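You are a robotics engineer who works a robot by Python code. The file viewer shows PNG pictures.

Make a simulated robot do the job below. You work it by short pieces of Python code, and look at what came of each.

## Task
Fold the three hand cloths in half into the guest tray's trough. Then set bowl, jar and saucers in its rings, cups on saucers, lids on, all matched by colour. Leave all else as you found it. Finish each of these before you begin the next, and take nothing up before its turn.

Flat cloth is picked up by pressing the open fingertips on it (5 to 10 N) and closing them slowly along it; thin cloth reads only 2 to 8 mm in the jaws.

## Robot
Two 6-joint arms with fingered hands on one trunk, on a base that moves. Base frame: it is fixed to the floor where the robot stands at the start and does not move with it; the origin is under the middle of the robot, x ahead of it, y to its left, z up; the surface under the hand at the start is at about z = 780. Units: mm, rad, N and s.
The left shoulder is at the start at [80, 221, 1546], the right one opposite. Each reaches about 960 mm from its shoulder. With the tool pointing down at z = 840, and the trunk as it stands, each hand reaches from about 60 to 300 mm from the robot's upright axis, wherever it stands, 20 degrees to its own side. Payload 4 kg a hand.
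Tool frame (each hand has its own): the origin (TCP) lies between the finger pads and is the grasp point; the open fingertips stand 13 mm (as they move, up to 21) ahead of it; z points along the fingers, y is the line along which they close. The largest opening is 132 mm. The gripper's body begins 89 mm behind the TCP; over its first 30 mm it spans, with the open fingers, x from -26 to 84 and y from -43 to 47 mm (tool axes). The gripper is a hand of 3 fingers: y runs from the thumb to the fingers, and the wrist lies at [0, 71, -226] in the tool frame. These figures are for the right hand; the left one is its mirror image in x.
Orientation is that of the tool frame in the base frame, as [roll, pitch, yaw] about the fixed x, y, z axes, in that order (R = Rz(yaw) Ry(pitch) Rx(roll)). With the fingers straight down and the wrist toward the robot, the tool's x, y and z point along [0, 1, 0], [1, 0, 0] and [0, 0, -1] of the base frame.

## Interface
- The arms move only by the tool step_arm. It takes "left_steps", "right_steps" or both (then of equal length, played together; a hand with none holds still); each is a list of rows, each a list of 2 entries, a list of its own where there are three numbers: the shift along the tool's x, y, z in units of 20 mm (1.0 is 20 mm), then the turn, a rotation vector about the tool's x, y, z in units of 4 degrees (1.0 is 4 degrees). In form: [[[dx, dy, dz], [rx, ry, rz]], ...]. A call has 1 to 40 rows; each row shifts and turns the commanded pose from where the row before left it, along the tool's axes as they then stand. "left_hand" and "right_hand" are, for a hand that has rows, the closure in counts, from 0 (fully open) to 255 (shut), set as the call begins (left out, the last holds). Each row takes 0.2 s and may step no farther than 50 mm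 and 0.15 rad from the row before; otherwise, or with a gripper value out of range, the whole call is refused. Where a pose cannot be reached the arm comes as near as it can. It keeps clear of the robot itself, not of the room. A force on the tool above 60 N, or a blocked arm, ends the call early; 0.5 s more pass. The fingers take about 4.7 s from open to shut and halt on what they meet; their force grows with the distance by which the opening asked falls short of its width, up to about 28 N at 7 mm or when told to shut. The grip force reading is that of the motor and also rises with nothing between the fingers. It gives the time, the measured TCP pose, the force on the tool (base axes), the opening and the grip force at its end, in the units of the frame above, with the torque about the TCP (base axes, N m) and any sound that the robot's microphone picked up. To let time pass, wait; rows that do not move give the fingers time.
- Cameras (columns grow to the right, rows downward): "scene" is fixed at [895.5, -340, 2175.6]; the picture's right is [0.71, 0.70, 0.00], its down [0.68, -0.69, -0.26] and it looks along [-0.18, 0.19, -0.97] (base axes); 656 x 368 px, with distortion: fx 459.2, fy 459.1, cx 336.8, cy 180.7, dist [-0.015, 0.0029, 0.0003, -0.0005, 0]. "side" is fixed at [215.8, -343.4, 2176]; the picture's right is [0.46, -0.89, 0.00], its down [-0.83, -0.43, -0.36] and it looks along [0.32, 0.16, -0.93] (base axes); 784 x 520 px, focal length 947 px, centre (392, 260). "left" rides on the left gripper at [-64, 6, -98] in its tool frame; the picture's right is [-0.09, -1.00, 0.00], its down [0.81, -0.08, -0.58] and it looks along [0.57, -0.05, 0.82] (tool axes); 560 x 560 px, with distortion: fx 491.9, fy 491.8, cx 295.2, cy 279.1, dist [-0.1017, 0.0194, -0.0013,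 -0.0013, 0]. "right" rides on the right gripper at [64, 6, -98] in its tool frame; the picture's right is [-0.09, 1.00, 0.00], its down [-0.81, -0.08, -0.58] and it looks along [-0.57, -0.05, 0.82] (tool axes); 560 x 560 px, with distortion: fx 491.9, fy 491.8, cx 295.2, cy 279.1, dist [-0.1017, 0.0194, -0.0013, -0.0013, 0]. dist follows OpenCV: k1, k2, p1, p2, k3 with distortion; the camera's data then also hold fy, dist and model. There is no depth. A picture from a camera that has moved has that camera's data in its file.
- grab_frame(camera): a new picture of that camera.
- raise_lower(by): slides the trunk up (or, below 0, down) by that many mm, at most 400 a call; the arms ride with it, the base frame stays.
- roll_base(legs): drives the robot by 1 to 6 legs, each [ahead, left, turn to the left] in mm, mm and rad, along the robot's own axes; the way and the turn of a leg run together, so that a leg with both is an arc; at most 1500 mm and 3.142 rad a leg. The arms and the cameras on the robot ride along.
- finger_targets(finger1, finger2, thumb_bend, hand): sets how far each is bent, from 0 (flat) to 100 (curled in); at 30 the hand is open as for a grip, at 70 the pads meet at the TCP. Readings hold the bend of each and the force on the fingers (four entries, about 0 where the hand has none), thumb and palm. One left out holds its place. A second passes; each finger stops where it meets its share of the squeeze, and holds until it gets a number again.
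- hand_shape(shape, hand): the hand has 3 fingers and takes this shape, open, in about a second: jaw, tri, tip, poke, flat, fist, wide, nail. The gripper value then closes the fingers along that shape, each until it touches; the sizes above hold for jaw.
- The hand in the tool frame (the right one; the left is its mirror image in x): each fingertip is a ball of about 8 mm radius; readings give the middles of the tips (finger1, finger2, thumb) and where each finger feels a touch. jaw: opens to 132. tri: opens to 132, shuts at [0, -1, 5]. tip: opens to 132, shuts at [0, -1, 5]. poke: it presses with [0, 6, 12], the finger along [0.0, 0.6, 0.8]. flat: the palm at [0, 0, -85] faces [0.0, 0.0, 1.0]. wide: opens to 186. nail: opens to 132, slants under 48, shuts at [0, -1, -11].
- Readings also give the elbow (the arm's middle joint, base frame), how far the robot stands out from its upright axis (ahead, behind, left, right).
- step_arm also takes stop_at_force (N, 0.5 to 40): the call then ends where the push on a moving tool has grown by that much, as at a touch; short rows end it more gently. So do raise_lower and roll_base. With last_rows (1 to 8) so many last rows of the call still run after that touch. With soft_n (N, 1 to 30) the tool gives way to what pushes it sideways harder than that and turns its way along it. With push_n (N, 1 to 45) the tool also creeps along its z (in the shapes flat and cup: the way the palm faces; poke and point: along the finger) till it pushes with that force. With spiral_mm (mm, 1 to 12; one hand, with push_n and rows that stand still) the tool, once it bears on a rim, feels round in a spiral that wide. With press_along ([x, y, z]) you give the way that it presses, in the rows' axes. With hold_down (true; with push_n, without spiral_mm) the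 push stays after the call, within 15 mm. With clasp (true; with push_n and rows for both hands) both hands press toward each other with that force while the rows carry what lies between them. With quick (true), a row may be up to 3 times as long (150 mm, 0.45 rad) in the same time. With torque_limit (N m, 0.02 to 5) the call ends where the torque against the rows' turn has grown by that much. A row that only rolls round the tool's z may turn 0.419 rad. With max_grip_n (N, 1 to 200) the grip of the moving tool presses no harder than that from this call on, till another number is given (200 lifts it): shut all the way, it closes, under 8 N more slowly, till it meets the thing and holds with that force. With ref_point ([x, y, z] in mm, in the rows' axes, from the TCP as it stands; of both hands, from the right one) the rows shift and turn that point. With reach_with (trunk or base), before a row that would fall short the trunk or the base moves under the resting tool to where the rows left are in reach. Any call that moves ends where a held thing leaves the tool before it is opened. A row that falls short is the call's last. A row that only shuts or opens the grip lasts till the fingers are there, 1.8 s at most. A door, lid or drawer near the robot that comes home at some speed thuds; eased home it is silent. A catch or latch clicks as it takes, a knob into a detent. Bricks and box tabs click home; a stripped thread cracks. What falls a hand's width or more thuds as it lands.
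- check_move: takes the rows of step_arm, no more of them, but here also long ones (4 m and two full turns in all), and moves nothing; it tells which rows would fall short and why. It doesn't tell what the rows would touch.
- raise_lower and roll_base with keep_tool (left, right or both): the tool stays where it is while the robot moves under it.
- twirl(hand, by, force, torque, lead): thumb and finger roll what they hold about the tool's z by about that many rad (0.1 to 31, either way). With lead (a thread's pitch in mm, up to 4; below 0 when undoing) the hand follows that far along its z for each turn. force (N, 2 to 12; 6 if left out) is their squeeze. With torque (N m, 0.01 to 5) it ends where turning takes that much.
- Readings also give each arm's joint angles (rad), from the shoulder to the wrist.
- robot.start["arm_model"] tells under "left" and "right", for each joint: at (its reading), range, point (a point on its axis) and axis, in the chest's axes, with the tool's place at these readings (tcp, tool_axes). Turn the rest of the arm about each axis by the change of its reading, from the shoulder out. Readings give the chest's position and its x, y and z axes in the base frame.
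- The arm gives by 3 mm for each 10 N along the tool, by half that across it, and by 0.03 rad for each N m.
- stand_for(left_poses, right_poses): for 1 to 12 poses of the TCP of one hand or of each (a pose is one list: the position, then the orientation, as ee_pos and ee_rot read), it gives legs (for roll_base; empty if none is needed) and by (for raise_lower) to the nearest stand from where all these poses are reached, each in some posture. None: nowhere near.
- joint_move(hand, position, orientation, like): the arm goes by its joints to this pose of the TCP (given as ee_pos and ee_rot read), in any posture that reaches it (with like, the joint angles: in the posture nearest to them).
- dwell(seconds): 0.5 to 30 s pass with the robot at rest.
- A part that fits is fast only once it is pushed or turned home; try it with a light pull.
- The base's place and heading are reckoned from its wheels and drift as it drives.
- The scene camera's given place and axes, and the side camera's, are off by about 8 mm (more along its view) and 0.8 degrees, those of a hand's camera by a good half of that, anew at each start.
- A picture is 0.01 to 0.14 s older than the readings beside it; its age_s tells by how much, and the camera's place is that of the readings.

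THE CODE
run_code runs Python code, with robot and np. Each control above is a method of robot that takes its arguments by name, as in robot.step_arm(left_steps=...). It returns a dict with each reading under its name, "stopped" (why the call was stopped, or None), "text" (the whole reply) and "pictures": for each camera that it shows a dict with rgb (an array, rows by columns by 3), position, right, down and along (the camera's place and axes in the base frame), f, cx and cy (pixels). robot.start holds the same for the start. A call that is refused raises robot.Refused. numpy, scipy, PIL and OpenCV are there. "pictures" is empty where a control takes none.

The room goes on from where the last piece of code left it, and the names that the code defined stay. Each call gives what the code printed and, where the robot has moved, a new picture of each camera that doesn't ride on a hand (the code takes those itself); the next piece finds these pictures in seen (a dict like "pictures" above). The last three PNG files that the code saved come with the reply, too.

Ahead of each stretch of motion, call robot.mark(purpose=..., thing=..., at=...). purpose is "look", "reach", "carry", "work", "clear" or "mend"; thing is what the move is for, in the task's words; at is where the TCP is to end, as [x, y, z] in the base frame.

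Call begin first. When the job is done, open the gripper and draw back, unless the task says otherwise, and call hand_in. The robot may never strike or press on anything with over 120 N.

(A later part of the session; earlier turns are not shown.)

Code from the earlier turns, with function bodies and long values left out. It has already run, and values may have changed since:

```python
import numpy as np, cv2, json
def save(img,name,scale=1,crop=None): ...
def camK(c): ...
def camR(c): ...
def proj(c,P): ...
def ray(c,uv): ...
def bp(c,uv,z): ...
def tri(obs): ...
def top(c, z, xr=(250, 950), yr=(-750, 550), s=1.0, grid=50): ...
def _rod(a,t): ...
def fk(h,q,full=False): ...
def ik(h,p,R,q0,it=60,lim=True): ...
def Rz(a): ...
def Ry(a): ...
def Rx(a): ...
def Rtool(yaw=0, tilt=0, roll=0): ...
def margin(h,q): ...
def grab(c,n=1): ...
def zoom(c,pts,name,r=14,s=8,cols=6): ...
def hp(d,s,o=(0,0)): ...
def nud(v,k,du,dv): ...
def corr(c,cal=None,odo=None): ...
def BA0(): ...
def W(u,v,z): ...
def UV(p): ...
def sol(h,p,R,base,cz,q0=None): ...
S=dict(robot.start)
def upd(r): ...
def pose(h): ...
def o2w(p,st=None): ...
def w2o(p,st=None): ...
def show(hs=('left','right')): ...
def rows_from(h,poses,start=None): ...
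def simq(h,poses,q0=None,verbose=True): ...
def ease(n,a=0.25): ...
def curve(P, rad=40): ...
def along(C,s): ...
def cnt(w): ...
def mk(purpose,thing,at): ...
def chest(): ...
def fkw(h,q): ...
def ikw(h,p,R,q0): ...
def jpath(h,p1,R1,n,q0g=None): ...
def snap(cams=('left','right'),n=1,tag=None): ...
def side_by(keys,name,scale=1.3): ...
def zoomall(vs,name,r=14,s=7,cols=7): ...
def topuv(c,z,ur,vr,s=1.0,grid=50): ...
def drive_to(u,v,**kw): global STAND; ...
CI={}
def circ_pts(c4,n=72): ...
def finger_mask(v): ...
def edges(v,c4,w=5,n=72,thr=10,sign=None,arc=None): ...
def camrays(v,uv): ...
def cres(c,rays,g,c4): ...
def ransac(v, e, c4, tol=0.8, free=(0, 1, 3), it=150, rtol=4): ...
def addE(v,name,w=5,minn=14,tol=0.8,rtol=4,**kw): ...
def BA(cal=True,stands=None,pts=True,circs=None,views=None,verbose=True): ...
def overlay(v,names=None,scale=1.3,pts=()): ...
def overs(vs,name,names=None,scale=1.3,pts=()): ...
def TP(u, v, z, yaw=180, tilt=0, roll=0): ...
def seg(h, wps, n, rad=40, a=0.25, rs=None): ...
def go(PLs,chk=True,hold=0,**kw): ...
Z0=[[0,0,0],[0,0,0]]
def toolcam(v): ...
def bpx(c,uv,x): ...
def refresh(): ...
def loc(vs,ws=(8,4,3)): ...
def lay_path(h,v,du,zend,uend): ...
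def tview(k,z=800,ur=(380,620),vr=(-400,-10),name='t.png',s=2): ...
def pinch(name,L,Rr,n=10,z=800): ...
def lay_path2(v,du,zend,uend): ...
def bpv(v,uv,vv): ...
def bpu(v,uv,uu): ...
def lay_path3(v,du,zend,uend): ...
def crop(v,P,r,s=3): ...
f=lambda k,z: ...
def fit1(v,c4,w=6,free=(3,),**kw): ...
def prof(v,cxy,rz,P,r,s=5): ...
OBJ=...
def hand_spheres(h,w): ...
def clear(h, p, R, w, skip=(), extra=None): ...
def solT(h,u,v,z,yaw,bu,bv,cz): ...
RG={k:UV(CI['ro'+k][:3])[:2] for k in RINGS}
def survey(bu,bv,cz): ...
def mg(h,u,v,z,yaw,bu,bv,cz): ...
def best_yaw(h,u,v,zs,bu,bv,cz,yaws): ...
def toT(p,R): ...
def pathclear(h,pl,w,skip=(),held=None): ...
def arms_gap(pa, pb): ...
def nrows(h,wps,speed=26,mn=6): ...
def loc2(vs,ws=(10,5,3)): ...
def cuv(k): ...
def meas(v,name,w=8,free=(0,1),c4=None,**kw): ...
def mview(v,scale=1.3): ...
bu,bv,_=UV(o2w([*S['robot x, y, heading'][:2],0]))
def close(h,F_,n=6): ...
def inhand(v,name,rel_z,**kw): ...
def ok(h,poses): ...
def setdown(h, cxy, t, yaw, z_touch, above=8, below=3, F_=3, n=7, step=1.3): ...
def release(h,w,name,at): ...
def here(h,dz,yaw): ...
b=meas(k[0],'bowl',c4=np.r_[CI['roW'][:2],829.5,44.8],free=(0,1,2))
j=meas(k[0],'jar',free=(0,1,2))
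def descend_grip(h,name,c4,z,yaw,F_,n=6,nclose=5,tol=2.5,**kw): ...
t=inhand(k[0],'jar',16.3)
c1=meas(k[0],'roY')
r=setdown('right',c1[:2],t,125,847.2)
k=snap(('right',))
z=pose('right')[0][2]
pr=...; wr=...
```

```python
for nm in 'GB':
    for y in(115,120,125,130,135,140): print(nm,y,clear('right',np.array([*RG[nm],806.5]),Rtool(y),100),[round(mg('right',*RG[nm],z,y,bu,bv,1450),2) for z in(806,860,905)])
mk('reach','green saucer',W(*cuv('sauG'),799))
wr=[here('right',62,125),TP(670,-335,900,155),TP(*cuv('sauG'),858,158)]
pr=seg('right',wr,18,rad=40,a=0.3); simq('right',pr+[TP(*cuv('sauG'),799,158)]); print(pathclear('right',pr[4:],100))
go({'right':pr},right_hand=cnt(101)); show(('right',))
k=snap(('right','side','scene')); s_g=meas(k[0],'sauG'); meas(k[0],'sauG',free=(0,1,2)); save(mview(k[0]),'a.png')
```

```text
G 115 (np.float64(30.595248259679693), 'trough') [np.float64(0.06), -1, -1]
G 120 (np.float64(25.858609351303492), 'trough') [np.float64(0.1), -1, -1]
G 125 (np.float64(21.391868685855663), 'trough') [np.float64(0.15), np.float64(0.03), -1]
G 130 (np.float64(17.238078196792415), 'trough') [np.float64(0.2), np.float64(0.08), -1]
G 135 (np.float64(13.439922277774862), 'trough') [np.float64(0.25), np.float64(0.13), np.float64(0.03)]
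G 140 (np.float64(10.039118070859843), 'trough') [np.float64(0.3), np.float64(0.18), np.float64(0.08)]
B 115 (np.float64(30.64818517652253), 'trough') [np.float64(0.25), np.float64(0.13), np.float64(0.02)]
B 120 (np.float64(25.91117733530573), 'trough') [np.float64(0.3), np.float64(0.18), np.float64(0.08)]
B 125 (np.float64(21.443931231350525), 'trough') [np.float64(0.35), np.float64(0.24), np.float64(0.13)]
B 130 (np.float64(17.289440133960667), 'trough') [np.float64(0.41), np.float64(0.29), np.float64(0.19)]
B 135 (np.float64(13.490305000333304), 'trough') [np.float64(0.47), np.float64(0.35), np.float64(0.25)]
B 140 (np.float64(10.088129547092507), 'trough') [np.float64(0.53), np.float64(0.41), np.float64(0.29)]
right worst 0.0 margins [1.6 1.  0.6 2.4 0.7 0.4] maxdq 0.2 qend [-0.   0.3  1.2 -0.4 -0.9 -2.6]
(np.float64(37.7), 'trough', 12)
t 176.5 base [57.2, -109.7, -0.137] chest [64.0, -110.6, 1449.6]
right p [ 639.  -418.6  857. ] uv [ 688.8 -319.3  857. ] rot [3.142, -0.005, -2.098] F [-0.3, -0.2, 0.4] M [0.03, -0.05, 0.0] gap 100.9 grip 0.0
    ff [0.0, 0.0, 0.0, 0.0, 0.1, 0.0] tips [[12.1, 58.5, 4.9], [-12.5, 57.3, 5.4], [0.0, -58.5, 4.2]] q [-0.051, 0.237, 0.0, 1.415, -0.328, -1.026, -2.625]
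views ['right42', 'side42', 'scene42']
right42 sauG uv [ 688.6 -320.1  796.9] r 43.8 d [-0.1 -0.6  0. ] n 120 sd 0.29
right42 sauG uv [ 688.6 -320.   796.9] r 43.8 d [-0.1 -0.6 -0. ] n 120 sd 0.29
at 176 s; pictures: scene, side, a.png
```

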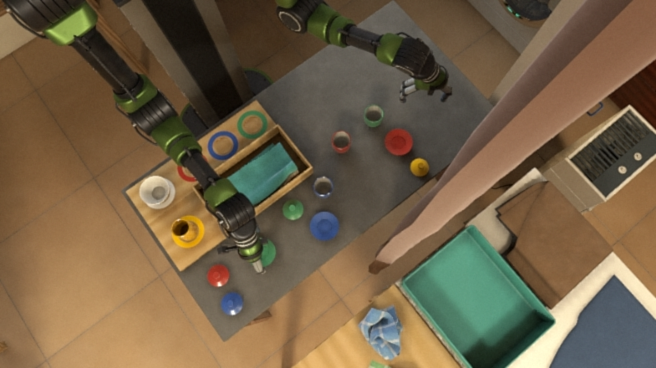

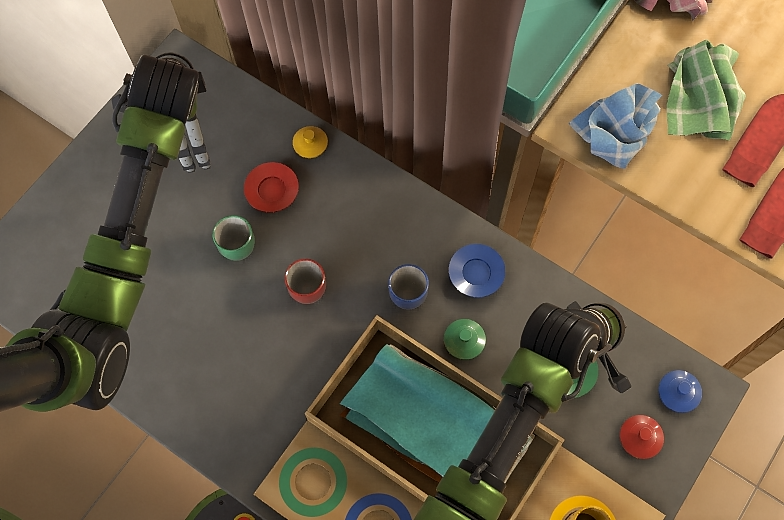

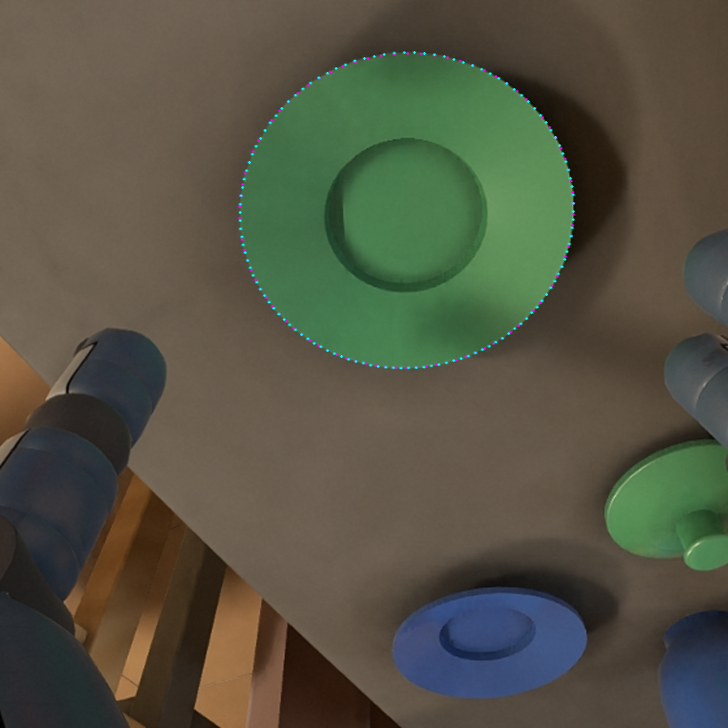

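```python
descend_grip('right','sauG',s_g,799.3,158,10,nclose=5)
k=snap(('right',)); t0=inhand(k[0],'sauG',-2.4); a=mview(k[0])
ZP=pose('right')[0][2]
mk('carry','green saucer',W(*RG['G'],807))
go({'right':seg('right',[here('right',45,158)],6,a=0.5)}); show(('right',))
k=snap(('right',)); t=inhand(k[0],'sauG',-2.4); save(np.hstack([a,mview(k[0])]),'a.png')
```

```text
views ['right43']
right43 sauG uv [ 688.6 -320.3  796.9] r 43.8 d [-0.1 -0.9  0. ] n 99 sd 0.33
off [-0.1 -0.8] z 799.3 F [0.0, -0.1, 0.0]
t 180.3 base [57.2, -109.7, -0.137] chest [64.0, -110.7, 1449.6]
right p [ 638.8 -419.2  799. ] uv [ 688.7 -320.   799. ] rot [-3.14, 0.004, -2.098] F [0.0, 0.1, 0.0] M [-0.01, -0.01, 0.0] gap 79.3 grip 10.4
    ff [5.2, 5.0, 0.0, 0.1, 9.9, 0.0] tips [[11.5, 49.3, 5.7], [-12.3, 49.1, 4.6], [-0.3, -47.2, 4.1]] q [-0.047, 0.255, 0.0, 1.222, -0.365, -0.853, -2.553]
views ['right44']
right44 sauG uv [ 687.  -318.6  796.4] r 43.8 d [-1.7  0.9 -0.5] n 90 sd 0.19
   in tool [-0.7  2.1  2.6]
t 181.9 base [57.2, -109.7, -0.137] chest [64.0, -110.7, 1449.6]
right p [ 638.8 -419.4  843.9] uv [ 688.7 -320.2  843.9] rot [3.142, -0.003, -2.098] F [-0.1, -0.4, -1.2] M [0.05, -0.04, 0.01] gap 79.3 grip 9.6
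    ff [5.2, 5.1, 0.0, 0.0, 9.9, 0.1] tips [[11.5, 49.3, 5.7], [-12.3, 49.1, 4.6], [-0.3, -47.2, 4.1]] q [-0.049, 0.239, 0.0, 1.375, -0.335, -0.99, -2.611]
views ['right45']
right45 sauG uv [ 686.8 -318.7  841.3] r 43.8 d [-1.9  0.8 44.4] n 98 sd 0.19
   in tool [-0.7  2.3  2.6]
at 182 s; pictures: scene, side, a.png
```

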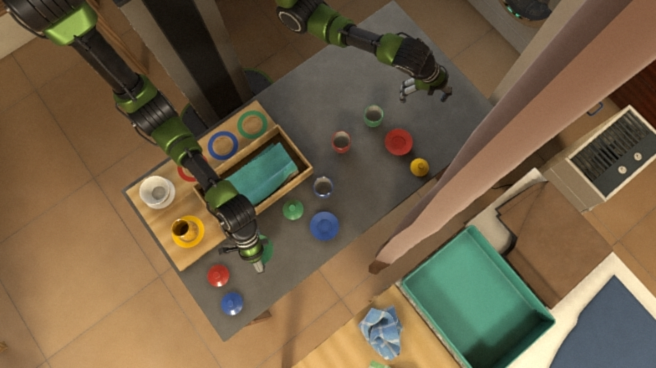

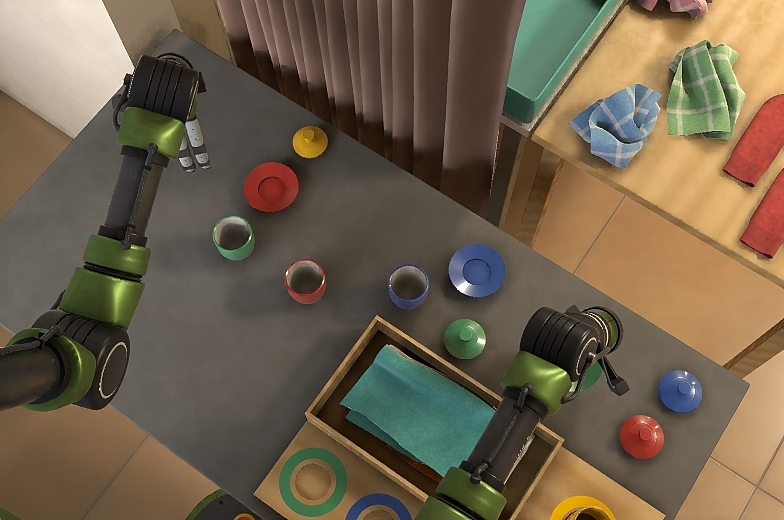

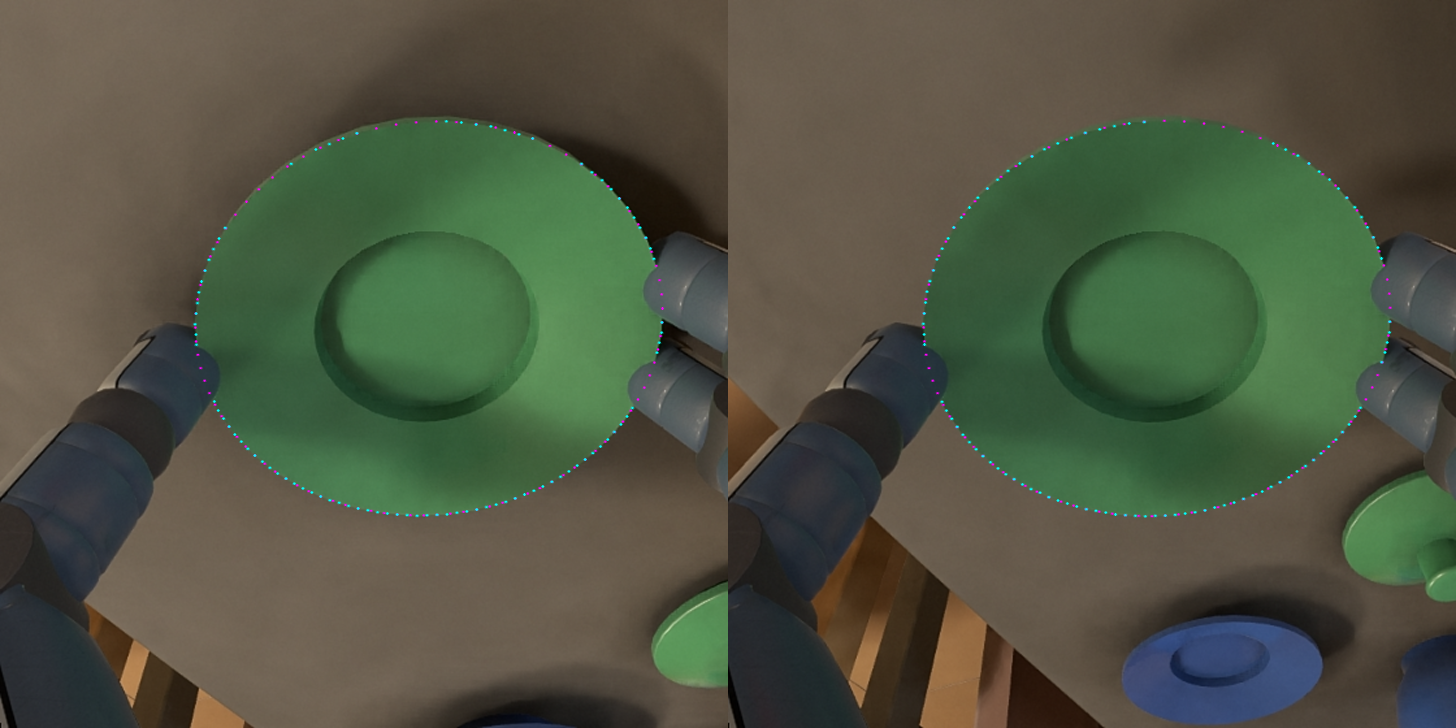

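```python
def ring_meas(v,nm):
    c1=meas(v,'ro'+nm,w=7); return c1
wr=[TP(680,-315,888,158),TP(360,-117,888,142),TP(*RG['G'],862,136)]
pr=seg('right',wr,24,rad=35,a=0.25); simq('right',pr+[TP(*RG['G'],806,135)]); print(pathclear('right',pr,88,('sauG',),held=(44,19)),arms_gap(None,pr))
go({'right':pr}); show(('right',))
k=snap(('right',)); t=inhand(k[0],'sauG',-2.4); c1=ring_meas(k[0],'G'); a=mview(k[0]); save(a,'a.png')
if np.linalg.norm(c1[:2]-CI['roG'][:2])<3 and abs(t[2]-2.6)<1.5:
    r=setdown('right',c1[:2],t,135,ZP+7.4)
    k=snap(('right',)); inhand(k[0],'sauG',-2.4); save(np.hstack([a,mview(k[0])]),'a.png')
```

```text
right worst 0.0 margins [0.8 0.9 0.5 2.1 0.1 0.4] maxdq 0.17 qend [-1.1 -0.2  1.8 -0.7 -1.8 -1.3]
(np.float64(21.3), 'trough', 21) 97
t 187.1 base [57.2, -109.7, -0.137] chest [62.7, -110.0, 1449.6]
right p [ 322.9 -156.   863.6] uv [ 338.6 -104.3  863.6] rot [3.14, 0.002, -2.478] F [0.5, 0.3, -0.7] M [-0.05, 0.05, -0.02] gap 79.3 grip 10.1
    ff [5.2, 4.9, 0.1, 0.0, 9.9, 0.0] tips [[11.5, 49.3, 5.7], [-12.3, 49.1, 4.6], [-0.3, -47.2, 4.1]] q [-1.096, -0.237, 0.0, 1.957, -0.7, -1.871, -1.44]
views ['right46']
right46 sauG uv [ 337.2 -102.2  861.2] r 43.8 d [-351.5  217.3   64.3] n 98 sd 0.29
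   in tool [-0.5  2.4  2.4]
right46 roG uv [ 337.6 -103.2  792. ] r 48.8 d [-1.2  0.8  0. ] n 55 sd 0.21
err [-0.4  0.2  0.2]
STOPPED: stopped in row 9 (right hand): the force on the tool changed by as much as was asked; the commanded pose now lies on the row's line, as far along as the tool got
t 191.4 base [57.2, -109.7, -0.137] chest [62.7, -110.0, 1449.5]
right p [ 323.8 -157.   807. ] uv [ 339.7 -105.1  807. ] rot [3.14, -0.002, -2.496] F [-0.2, 0.2, 0.1] M [0.0, 0.03, -0.02] gap 79.3 grip 10.3
    ff [5.4, 5.0, 0.1, 0.0, 9.9, 0.0] tips [[11.5, 49.3, 5.7], [-12.3, 49.1, 4.6], [-0.3, -47.2, 4.1]] q [-1.089, -0.225, 0.0, 1.784, -0.672, -1.754, -1.326]
views ['right47']
right47 sauG uv [ 338.3 -102.9  804.5] r 43.8 d [-350.5  216.6    7.6] n 91 sd 0.27
   in tool [-0.6  2.6  2.5]
at 191 s; pictures: scene, side, a.png
```

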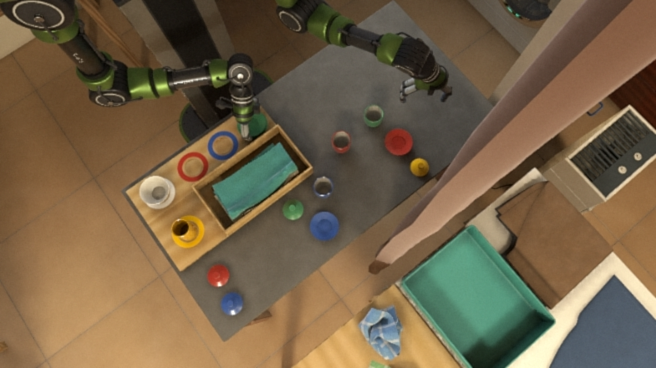

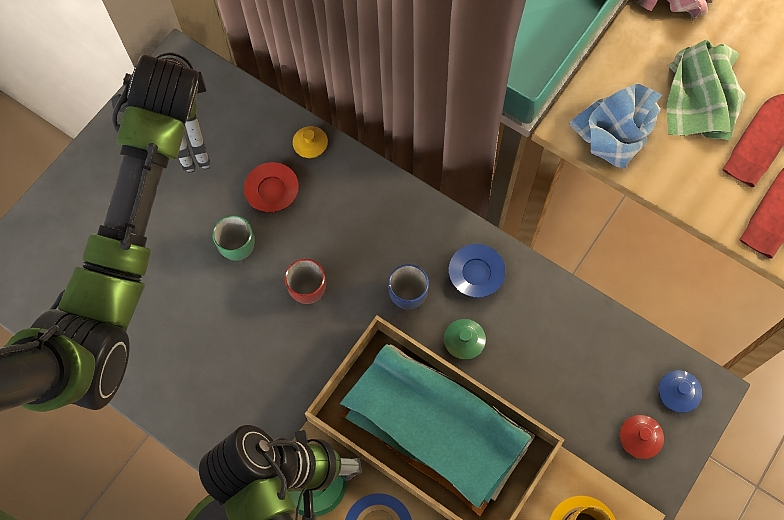

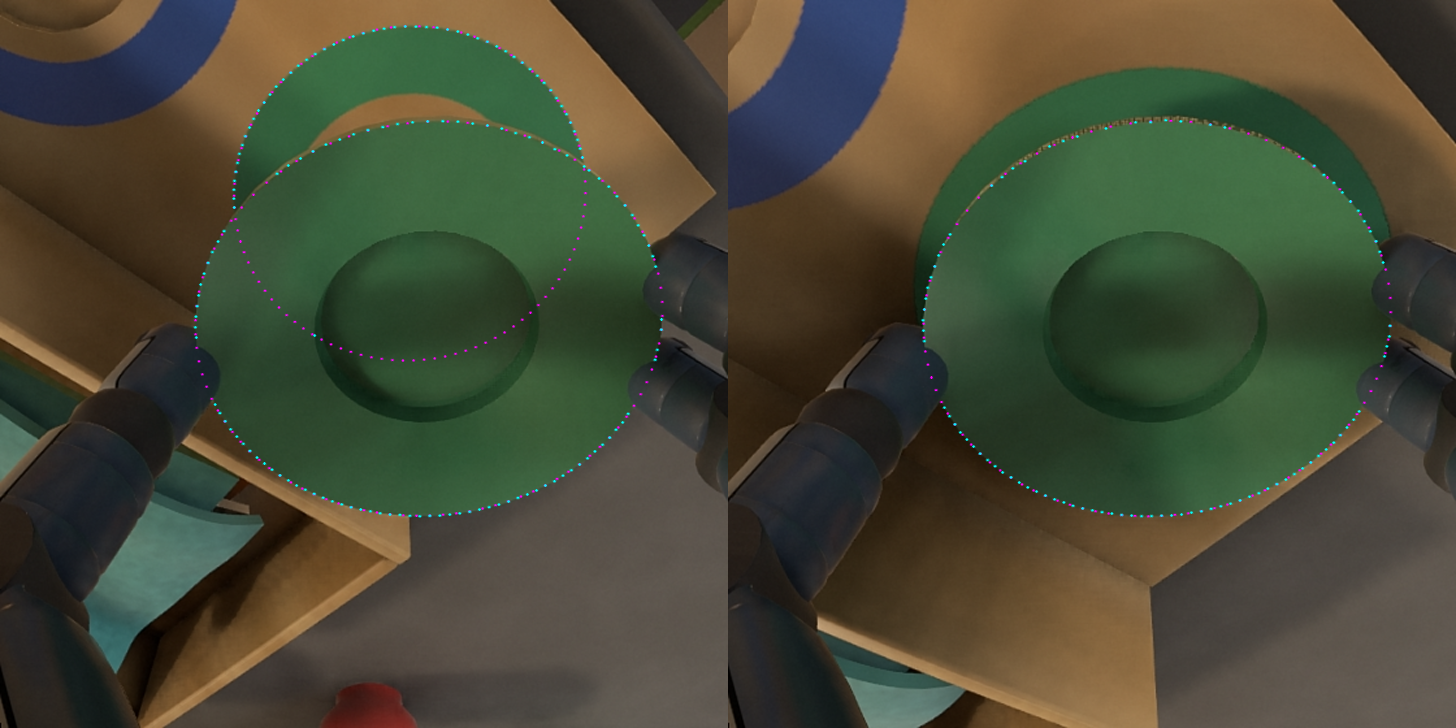

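```python
release('right',101,'green saucer',W(*RG['G'],870))
OBJ['sauG']=[*RG['G'],44,805]
mk('reach','blue saucer',W(*cuv('sauB'),799))
u,v,_=UV(o2w(pose('right')[0]))
wr=[TP(u,v,860,136),TP(385,-106,892,146),TP(715,-120,895,176),TP(*cuv('sauB'),868,176)]
pr=seg('right',wr,28,rad=[30,30,30],a=0.22); simq('right',pr+[TP(*cuv('sauB'),799,176)]); print(pathclear('right',pr[3:],101),arms_gap(None,pr))
go({'right':pr}); show(('right',))
k=snap(('right','side','scene')); s_b=meas(k[0],'sauB'); meas(k[0],'sauB',free=(0,1,2)); save(mview(k[0]),'a.png')
CI['sauG']=np.r_[CI['roG'][:2],804.3,43.8]
for v in k[1:]: meas(v,'sauG',w=2.5)
```

```text
t 193.3 base [57.2, -109.7, -0.137] chest [62.7, -110.1, 1449.6]
right p [ 323.3 -156.5  806.5] uv [ 339.1 -104.7  806.5] rot [3.14, -0.002, -2.496] F [0.2, 0.0, 0.0] M [0.02, 0.02, -0.01] gap 100.0 grip 0.1
    ff [0.0, 0.0, 0.0, 0.0, 0.0, 0.1] tips [[12.0, 58.1, 5.5], [-12.1, 57.6, 5.1], [0.1, -58.6, 3.9]] q [-1.091, -0.225, 0.0, 1.782, -0.672, -1.754, -1.323]
right worst 0.0 margins [0.8 0.9 0.6 2.2 0.2 0.4] maxdq 0.35 qend [-0.4  0.6  0.7 -0.4 -0.7 -2.4]
(np.float64(14.8), 'trough', 1) 100
t 200.3 base [57.2, -109.7, -0.137] chest [64.4, -110.0, 1449.6]
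right p [ 718.9 -233.7  870.6] uv [ 741.6 -125.   870.6] rot [-3.135, 0.0, -1.791] F [-0.4, -0.1, 0.3] M [0.03, -0.04, -0.01] gap 100.0 grip 0.2
    ff [0.0, 0.0, 0.0, 0.0, 0.0, 0.0] tips [[12.0, 58.1, 5.5], [-12.1, 57.6, 5.1], [0.1, -58.6, 3.9]] q [-0.365, 0.485, 0.0, 1.086, -0.353, -0.942, -2.581]
views ['right48', 'side48', 'scene48']
right48 sauB uv [ 743.2 -121.9  796.9] r 43.8 d [ 0.8 -0.   0. ] n 116 sd 0.3
right48 sauB uv [ 743.2 -121.9  796.8] r 43.8 d [ 0.8  0.  -0.1] n 116 sd 0.3
side48 sauG uv [ 339.2 -103.3  804.3] r 43.8 d [0.4 0.7 0. ] n 107 sd 0.14
scene48 sauG uv [ 338.9 -103.1  804.3] r 43.8 d [0.1 0.9 0. ] n 99 sd 0.27
at 200 s; pictures: scene, side, a.png
```

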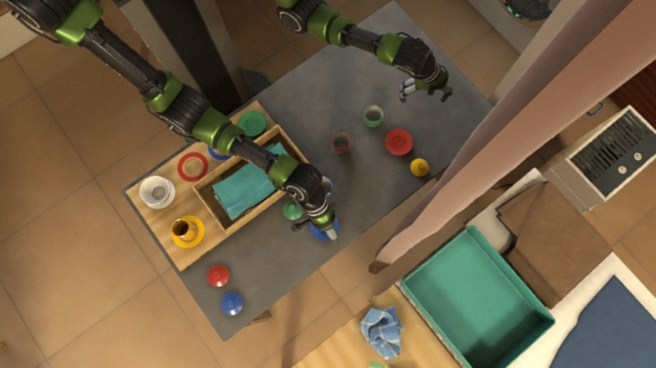

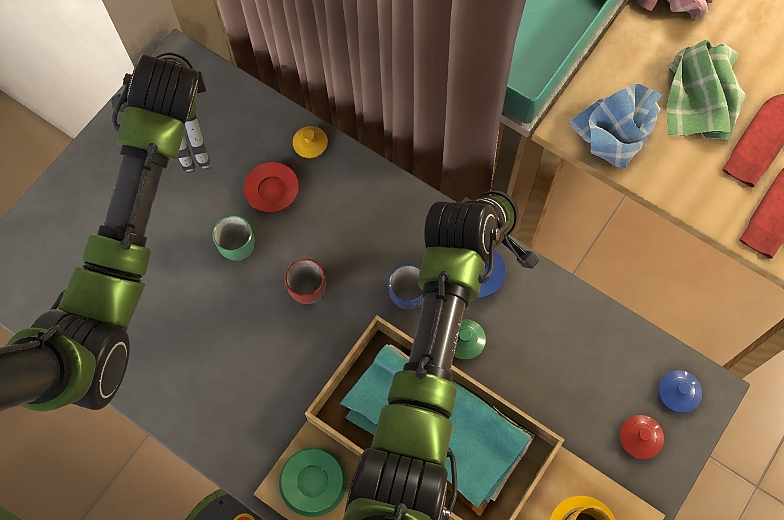

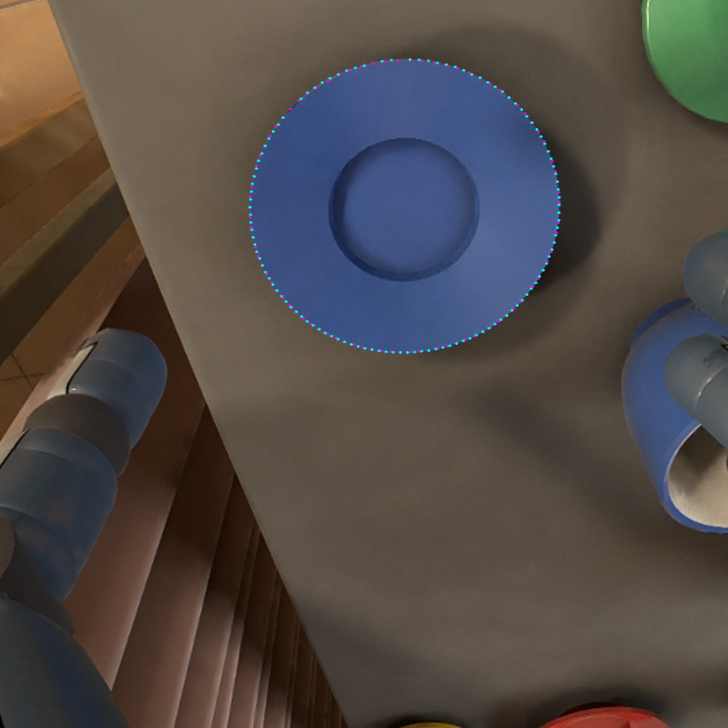

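```python
def descend_grip(h,name,c4,z,yaw,F_,n=6,nclose=5,tol=2.5,ty=0,**kw):
    u,v,_=UV(c4[:3]); p,R=TP(u,v,z,yaw); p=p-R@[0,ty,0]; p0,_=pose(h); mid=p.copy(); mid[2]=z+0.55*(p0[2]-z)
    r=go({h:seg(h,[(mid,R),(p,R)],n,rad=10,a=0.4)})
    k=snap((h,)); b=meas(k[0],name,c4=c4,w=5,**kw); off=b[:2]-o2w(pose(h)[0]+R@[0,ty,0])[:2]; print('off',off,'z',pose(h)[0][2],'F',S[h+'_wrist_force'])
    if r['stopped'] or np.linalg.norm(off)>tol:
        save(mview(k[0]),'a.png'); raise RuntimeError('not centred')
    close(h,F_,nclose)
descend_grip('right','sauB',s_b,799.2,176,10,n=7,ty=1.5)
k=snap(('right',)); t0=inhand(k[0],'sauB',-2.4); a=mview(k[0]); save(a,'b.png')
ZP=pose('right')[0][2]
mk('carry','blue saucer',W(*RG['B'],807))
wr=[here('right',92,176),TP(365,-213,890,131),TP(*RG['B'],862,126)]
pr=seg('right',wr,28,rad=[35,30],a=0.25); simq('right',pr+[TP(*RG['B'],806,126)]); print(pathclear('right',pr,88,('sauB',),held=(44,19)),arms_gap(None,pr),clear('right',np.array([*RG['B'],806.5]),Rtool(126),100))
assert abs(t0[2]-2.5)<1.5 and S['right_gripper_force']>7
go({'right':pr}); show(('right',))
k=snap(('right',)); t=inhand(k[0],'sauB',-2.4); c1=ring_meas(k[0],'B'); a=mview(k[0]); save(a,'a.png')
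if np.linalg.norm(c1[:2]-CI['roB'][:2])<3 and abs(t[2]-2.6)<1.5:
    r=setdown('right',c1[:2],t,126,ZP+7.6)
    k=snap(('right',)); inhand(k[0],'sauB',-2.4); save(np.hstack([a,mview(k[0])]),'a.png')
```

```text
views ['right49']
right49 sauB uv [ 743.2 -121.9  796.9] r 43.8 d [ 0.8 -0.   0. ] n 114 sd 0.31
off [-0.8 -0. ] z 798.6 F [0.1, -0.1, 0.3]
t 204.2 base [57.2, -109.7, -0.137] chest [64.7, -110.0, 1449.6]
right p [ 723.  -231.2  798.6] uv [ 745.3 -121.9  798.6] rot [3.138, 0.002, -1.782] F [-0.2, 0.0, 0.3] M [0.02, -0.02, 0.0] gap 78.6 grip 10.2
    ff [5.1, 4.9, 0.0, 0.1, 9.9, 0.0] tips [[12.0, 48.5, 5.0], [-12.3, 48.7, 3.9], [-0.4, -47.5, 4.6]] q [-0.363, 0.586, 0.0, 0.702, -0.438, -0.686, -2.45]
views ['right50']
right50 sauB uv [ 743.3 -121.2  796.8] r 43.8 d [ 0.9  0.7 -0.1] n 99 sd 0.32
   in tool [-0.6  2.1  1.8]
right worst 0.0 margins [1.1 0.7 0.4 2.2 0.2 0.4] maxdq 0.17 qend [-0.8 -0.4  1.9 -0.7 -1.6 -1.4]
(np.float64(17.3), 'cupB', 0) 204 (np.float64(12.074235198900363), 'sauG')
t 211.0 base [57.2, -109.7, -0.137] chest [62.4, -110.5, 1449.6]
right p [ 306.6 -269.6  862.5] uv [ 338.6 -219.   862.5] rot [-3.138, 0.0, -2.655] F [-0.1, -0.2, -0.5] M [0.04, -0.01, 0.0] gap 78.6 grip 9.8
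    ff [5.1, 4.9, 0.1, 0.0, 9.8, 0.1] tips [[12.0, 48.5, 5.0], [-12.3, 48.7, 3.9], [-0.4, -47.5, 4.6]] q [-0.827, -0.461, 0.0, 2.117, -0.7, -1.765, -1.471]
views ['right51']
right51 sauB uv [ 337.4 -216.6  860.6] r 43.8 d [-405.   -94.7   63.7] n 99 sd 0.26
   in tool [-0.5  2.6  1.9]
right51 roB uv [ 337.7 -218.   792. ] r 48.9 d [-1.1  0.5  0. ] n 55 sd 0.3
err [ 0.7 -0.   0. ]
STOPPED: stopped in row 9 (right hand): the force on the tool changed by as much as was asked; the commanded pose now lies on the row's line, as far along as the tool got
t 215.3 base [57.2, -109.7, -0.137] chest [62.3, -110.4, 1449.6]
right p [ 306.5 -271.   806.1] uv [ 338.7 -220.4  806.1] rot [-3.14, 0.0, -2.655] F [-0.2, 0.0, 1.0] M [0.07, -0.04, -0.01] gap 78.4 grip 9.6
    ff [5.1, 6.0, 0.0, 0.1, 10.1, 0.1] tips [[12.0, 48.5, 5.0], [-12.3, 48.7, 3.9], [-0.4, -47.5, 4.6]] q [-0.82, -0.449, 0.0, 1.944, -0.686, -1.637, -1.374]
views ['right52']
right52 sauB uv [ 337.7 -218.   804.3] r 43.8 d [-404.7  -96.     7.4] n 94 sd 0.23
   in tool [-0.6  2.6  1.8]
at 215 s; pictures: scene, side, b.png, a.png
```

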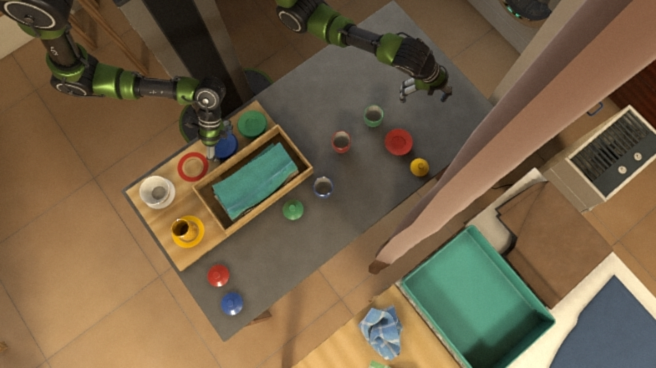

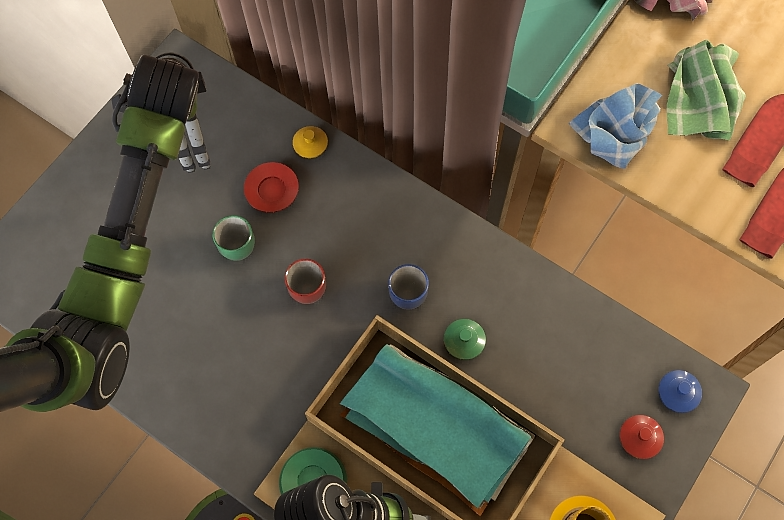

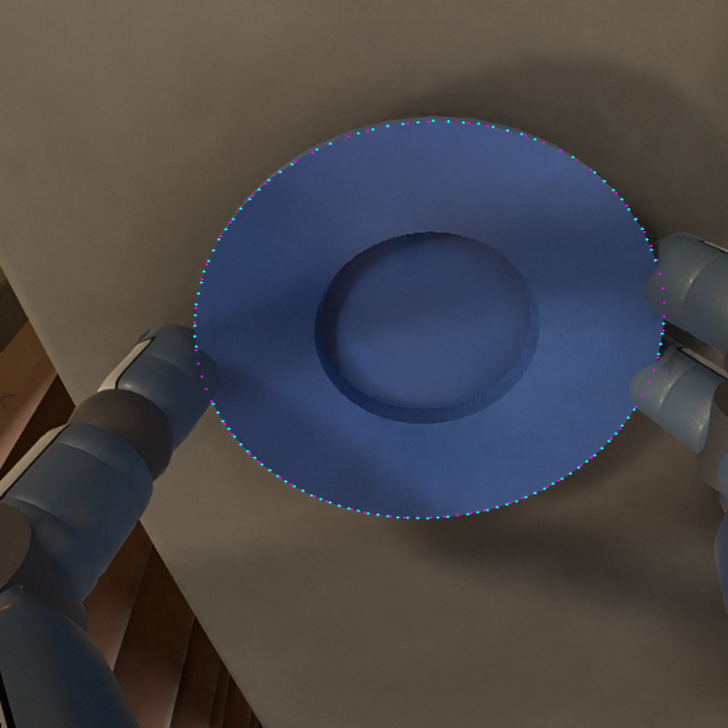

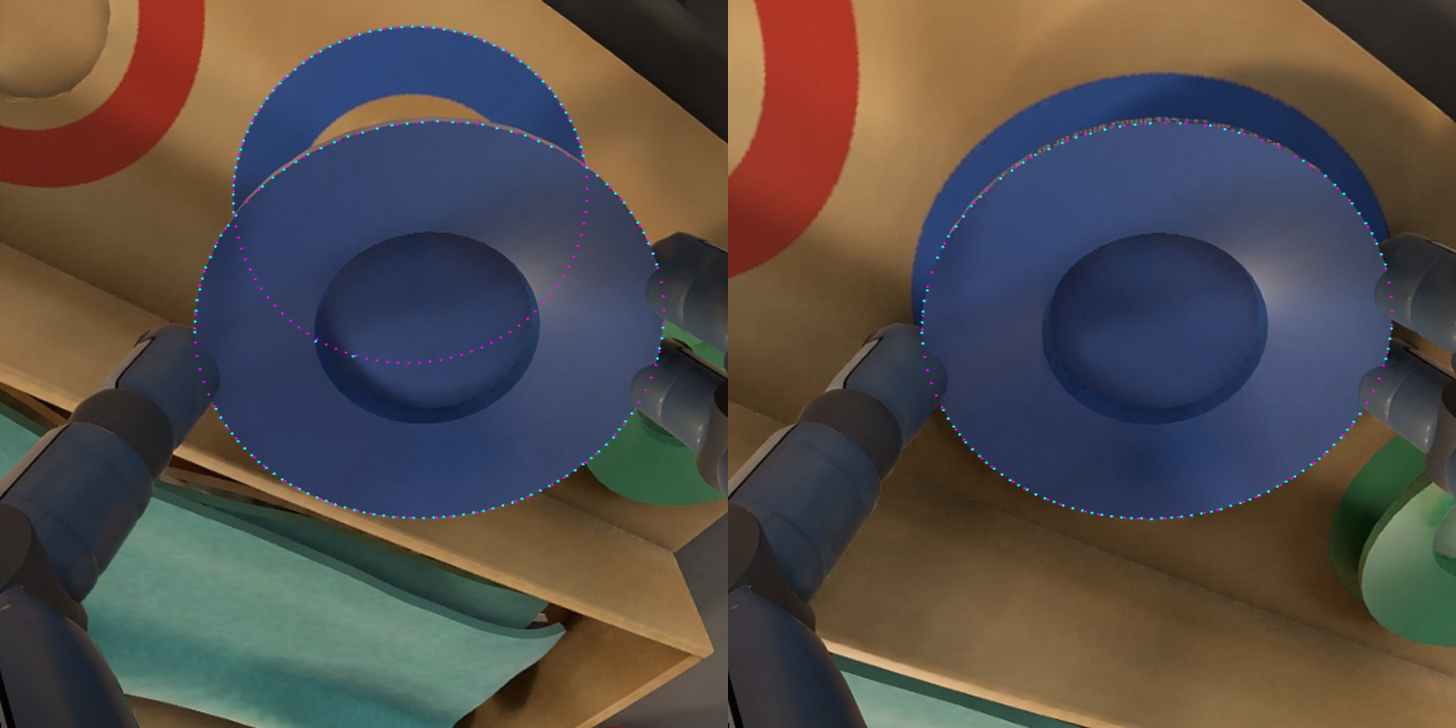

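```python
release('right',100,'blue saucer',W(*RG['B'],880))
OBJ['sauB']=[*RG['B'],44,805]; CI['sauB']=np.r_[CI['roB'][:2],804.3,43.8]
def gap_static(PLf,PRt):
    B={}
    for h,(u,v,z,y) in(('left',PLf),('right',PRt)):
        q,m=solT(h,u,v,z,y,bu,bv,1450)
        if m<0: return None
        p,R,pts,axs=fk(h,q,True); sp=hand_spheres(h,90); L=[np.c_[p+sp[:,:3]@R.T,sp[:,3]]]
        for a,b,r in((pts[1],pts[2],65),(pts[2],pts[4],55)): L.append(np.c_[a+np.linspace(0,1,8)[:,None]*(b-a),np.full(8,r)])
        B[h]=np.vstack(L)
    d=np.linalg.norm(B['left'][:,None,:3]-B['right'][None,:,:3],axis=2)-B['left'][:,3:]-B['right'][:,3]; return round(d.min())
for az in(-35,-45,-55,-65):
    for d in(520,620):
        P=(149+d*np.cos(np.radians(az)),-317+d*np.sin(np.radians(az)),930,az+155)
        print(az,d,np.round(P),[gap_static((*RG[nm],z,y),P) for nm,z,y in(('R',806,135),('R',900,135),('Y',890,145),('Y',940,145))])
for y in(120,125,130,135,140,215,225): print(y,clear('left',np.array([*RG['R'],806.5]),Rtool(y),100),[round(mg('left',*RG['R'],z,y,bu,bv,1450),2) for z in(806,860,905)])
for y in range(200,270,10): print(y,clear('left',np.array([*cuv('sauR'),799]),Rtool(y),100,('sauR',)),[round(mg('left',*cuv('sauR'),z,y,bu,bv,1450),2) for z in(799,860,905)])
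```

```text
t 217.2 base [57.2, -109.7, -0.137] chest [62.4, -110.5, 1449.6]
right p [ 306.  -270.8  805.8] uv [ 338.2 -220.3  805.8] rot [-3.138, 0.0, -2.655] F [0.4, -0.1, -0.6] M [0.01, 0.04, -0.02] gap 98.4 grip 0.0
    ff [0.1, 0.0, 0.0, 0.0, 0.0, 0.0] tips [[12.1, 58.0, 6.0], [-12.8, 57.6, 4.6], [0.6, -58.9, 3.7]] q [-0.824, -0.449, 0.0, 1.944, -0.688, -1.639, -1.37]
-35 520 [ 575. -615.  930.  120.] [-8, -23, -46, -37]
-35 620 [ 657. -673.  930.  120.] [59, 17, -40, -40]
-45 520 [ 517. -685.  930.  110.] [10, -6, 5, 12]
-45 620 [ 587. -755.  930.  110.] [80, 40, 10, 11]
-55 520 [ 447. -743.  930.  100.] [28, 11, 51, 58]
-55 620 [ 505. -825.  930.  100.] [102, 62, 51, 52]
-65 520 [ 369. -788.  930.   90.] [45, 28, 90, 90]
-65 620 [ 411. -879.  930.   90.] [123, 81, 87, 89]
120 (np.float64(8.055067353991097), 'sauB') [np.float64(0.27), np.float64(0.24), np.float64(0.23)]
125 (np.float64(11.491886751262333), 'sauB') [np.float64(0.4), np.float64(0.36), np.float64(0.33)]
130 (np.float64(15.475640755077384), 'sauB') [np.float64(0.53), np.float64(0.47), np.float64(0.44)]
135 (np.float64(15.781101467060266), 'trough') [np.float64(0.62), np.float64(0.58), np.float64(0.54)]
140 (np.float64(11.090524011211324), 'trough') [np.float64(0.61), np.float64(0.61), np.float64(0.61)]
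215 (np.float64(7.010692312398239), 'trough') [np.float64(0.32), np.float64(0.18), np.float64(0.08)]
225 (np.float64(13.648408950347278), 'trough') [np.float64(0.24), np.float64(0.1), -1]
200 (np.float64(1.5223061536048519), 'cupG') [np.float64(0.31), np.float64(0.28), np.float64(0.26)]
210 (np.float64(4.370446541835058), 'cupG') [np.float64(0.58), np.float64(0.51), np.float64(0.47)]
220 (np.float64(11.239559663532546), 'cupG') [np.float64(0.82), np.float64(0.72), np.float64(0.67)]
230 (np.float64(20.678411896730424), 'cupG') [np.float64(0.9), np.float64(0.84), np.float64(0.73)]
240 (np.float64(31.492763931308062), 'cupG') [np.float64(0.91), np.float64(0.75), np.float64(0.64)]
250 (np.float64(41.759678458536484), 'cupG') [np.float64(0.81), np.float64(0.66), np.float64(0.55)]
260 (np.float64(39.11510413722395), 'cupG') [np.float64(0.71), np.float64(0.56), np.float64(0.46)]
at 217 s; pictures: scene, side
```

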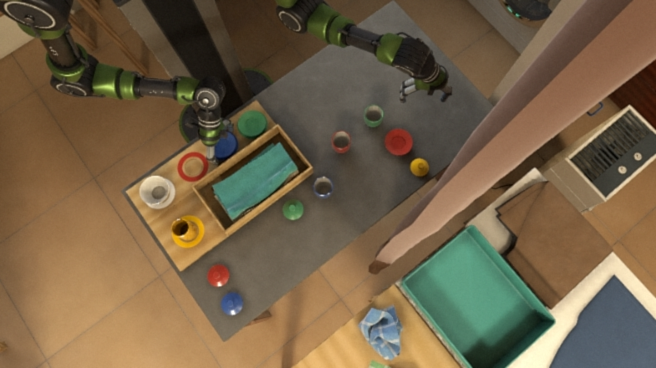

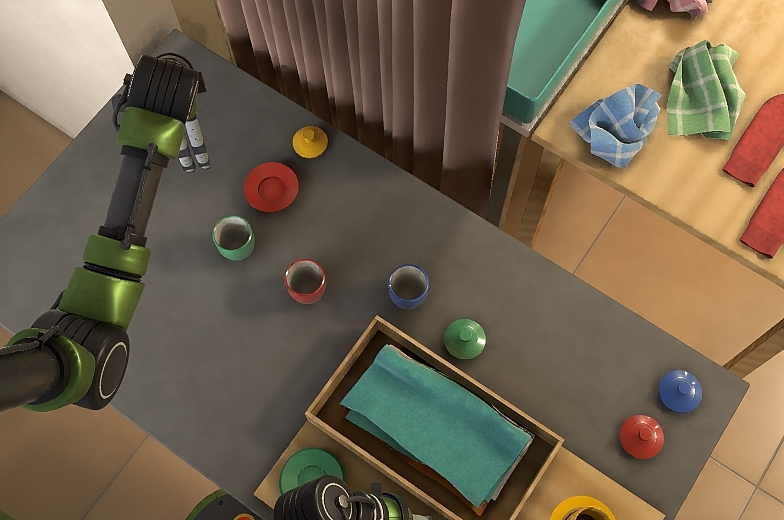

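```python
mk('reach','red saucer',W(*cuv('sauR'),799))
u,v,_=UV(o2w(pose('right')[0]))
wr=[TP(u,v,895,126),TP(500,-380,935,130),TP(560,-660,935,110),TP(449,-882,935,93)]
pr=seg('right',wr,30,rad=[35,90,110],a=0.22)
wl=[TP(*cuv('sauR'),905,235),TP(*cuv('sauR'),860,235)]
pl=[pose('left')]*16+seg('left',wl,14,rad=30)
simq('right',pr); simq('left',pl+[TP(*cuv('sauR'),799,235)]); print(pathclear('right',pr[3:],101),pathclear('left',pl,101),arms_gap(pl,pr))
go({'left':pl,'right':pr},left_hand=cnt(101)); show()
k=snap(('left','side','scene')); s_r=meas(k[0],'sauR'); meas(k[0],'sauR',free=(0,1,2)); save(mview(k[0]),'a.png')
meas(k[2],'sauB',w=2.5)
```

```text
right worst 0.0 margins [0.8 0.7 0.3 2.2 0.2 0.4] maxdq 0.15 qend [ 1.   0.6  1.1 -0.3 -1.1 -2.6]
left worst 0.0 margins [1.5 1.4 1.  2.3 0.7 0.4] maxdq 0.22 qend [ 0.1  0.3  1.1 -0.6 -1.  -2.1]
(np.float64(29.9), 'trough', 0) (np.float64(32.7), 'cupG', 29) 206
t 224.6 base [57.2, -109.7, -0.137] chest [63.3, -112.8, 1449.6]
left p [702.6 125.5 859.4] uv [674.5 228.3 859.4] rot [3.141, 0.0, -0.75] F [0.0, 0.2, -0.4] M [-0.02, -0.04, 0.02] gap 99.1 grip 0.0
    ff [0.0, 0.0, 0.1, 0.0, 0.0, 0.0] tips [[-12.3, 58.4, 4.8], [11.7, 58.2, 5.3], [0.2, -59.3, 4.6]] q [0.096, 0.276, 0.0, 1.368, -0.55, -1.199, -2.19]
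right p [ 321.8 -942.8  931.2] uv [ 449.2 -883.3  931.2] rot [3.135, 0.002, 3.051] F [0.1, -0.3, 0.0] M [0.05, 0.02, -0.02] gap 98.4 grip 0.1
    ff [0.0, 0.0, 0.0, 0.0, 0.0, 0.0] tips [[12.1, 58.0, 6.0], [-12.8, 57.6, 4.6], [0.6, -58.9, 3.7]] q [1.044, 0.557, 0.0, 1.148, -0.333, -1.093, -2.601]
views ['left53', 'side53', 'scene53']
left53 sauR uv [674.9 228.6 796.9] r 43.9 d [0.5 1.3 0. ] n 119 sd 0.3
left53 sauR uv [675.  228.6 796.7] r 43.9 d [ 0.6  1.2 -0.2] n 119 sd 0.3
scene53 sauB uv [ 338.3 -218.3  804.3] r 43.8 d [-0.5  0.1  0. ] n 103 sd 0.28
at 225 s; pictures: scene, side, a.png
```

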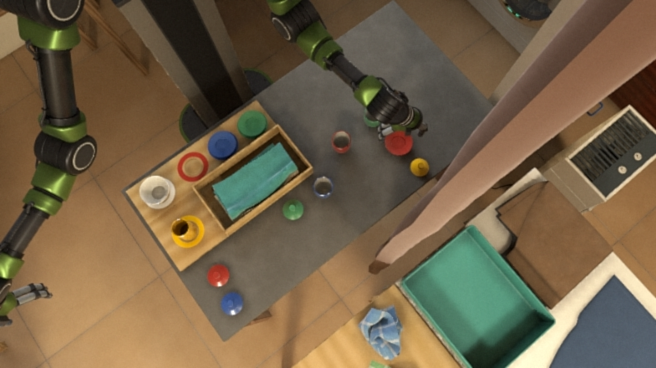

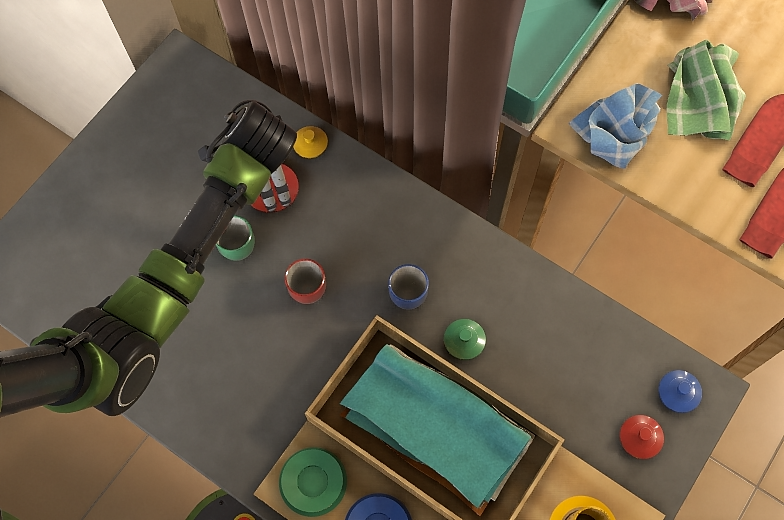

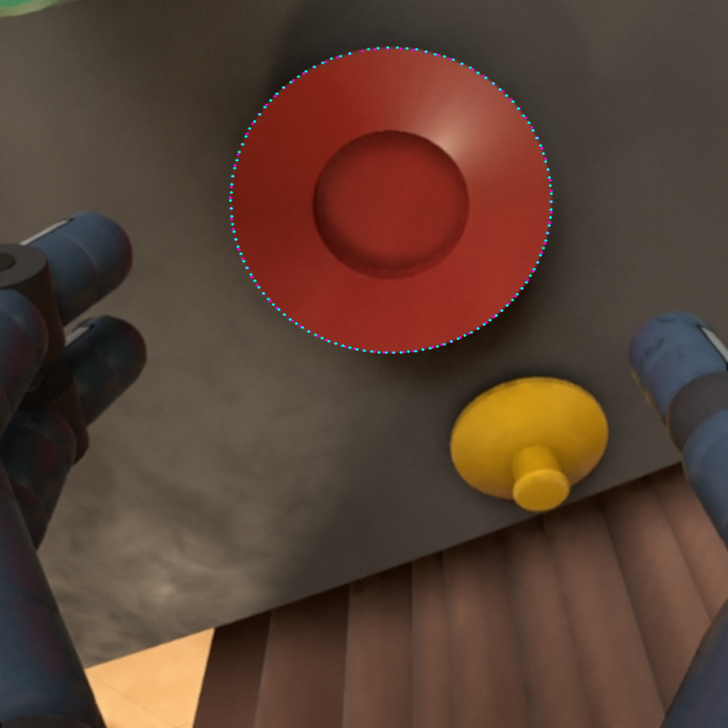

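```python
descend_grip('left','sauR',s_r,799.2,235,10,n=7,ty=1.2)
k=snap(('left',)); t0=inhand(k[0],'sauR',-2.4); a=mview(k[0]); save(a,'b.png')
ZP=pose('left')[0][2]
mk('carry','red saucer',W(*RG['R'],807))
wr=[here('left',98,235),TP(520,-40,897,190),TP(355,-305,890,137),TP(*RG['R'],862,132)]
pl=seg('left',wr,36,rad=[35,100,30],a=0.22); simq('left',pl+[TP(*RG['R'],806,132)]); print(pathclear('left',pl,88,('sauR',),held=(44,19)),arms_gap(pl,None))
print(ok('left',pl+[TP(*RG['R'],830,132),TP(*RG['R'],803,132)]))
assert abs(t0[2]-2.5)<1.5 and S['left_gripper_force']>7
go({'left':pl}); show(('left',))
k=snap(('left',)); t=inhand(k[0],'sauR',-2.4); c1=ring_meas(k[0],'R'); a=mview(k[0]); save(a,'a.png')
```

```text
views ['left54']
left54 sauR uv [674.7 228.8 796.9] r 43.9 d [0.3 1.4 0. ] n 100 sd 0.3
off [-0.5  0.5] z 799.8 F [-0.2, 0.3, -0.1]
t 228.4 base [57.2, -109.7, -0.137] chest [63.3, -112.9, 1449.6]
left p [704.2 126.3 799.8] uv [676.  229.3 799.8] rot [3.141, 0.0, -0.75] F [-0.2, 0.1, 0.2] M [-0.02, -0.05, 0.0] gap 78.4 grip 9.9
    ff [5.4, 4.8, 0.1, 0.1, 10.3, 0.0] tips [[-12.0, 49.4, 5.1], [12.2, 49.5, 5.0], [-0.4, -47.8, 3.9]] q [0.098, 0.304, 0.0, 1.152, -0.599, -1.042, -2.079]
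views ['left55']
left55 sauR uv [674.9 229.2 796.7] r 43.9 d [ 0.5  1.8 -0.2] n 87 sd 0.28
   in tool [-0.9  0.7  3.1]
left worst 0.0 margins [0.6 1.1 0.6 2.3 0.7 0.3] maxdq 0.18 qend [-1.2  0.1  1.4 -0.3 -0.9 -2.6]
(np.float64(23.7), 'trough', 33) 111
ok
t 236.0 base [57.2, -109.7, -0.137] chest [61.9, -114.4, 1449.6]
left p [ 286.9 -379.8  860. ] uv [ 334.7 -330.9  860. ] rot [3.142, 0.005, -2.555] F [0.0, 0.9, -1.3] M [-0.16, 0.0, 0.0] gap 78.4 grip 10.0
    ff [5.3, 4.8, 0.1, 0.0, 10.3, 0.0] tips [[-12.0, 49.4, 5.1], [12.2, 49.5, 5.0], [-0.4, -47.8, 3.9]] q [-1.251, 0.108, 0.0, 1.59, -0.302, -1.059, -2.674]
views ['left56']
left56 sauR uv [ 334.1 -331.3  856. ] r 43.9 d [-340.3 -558.7   59.1] n 92 sd 0.29
   in tool [0.7 0.1 4. ]
left56 roR uv [ 337.9 -334.5  792. ] r 48.6 d [-0.7 -1.4  0. ] n 51 sd 0.36
at 236 s; pictures: scene, side, b.png, a.png
```

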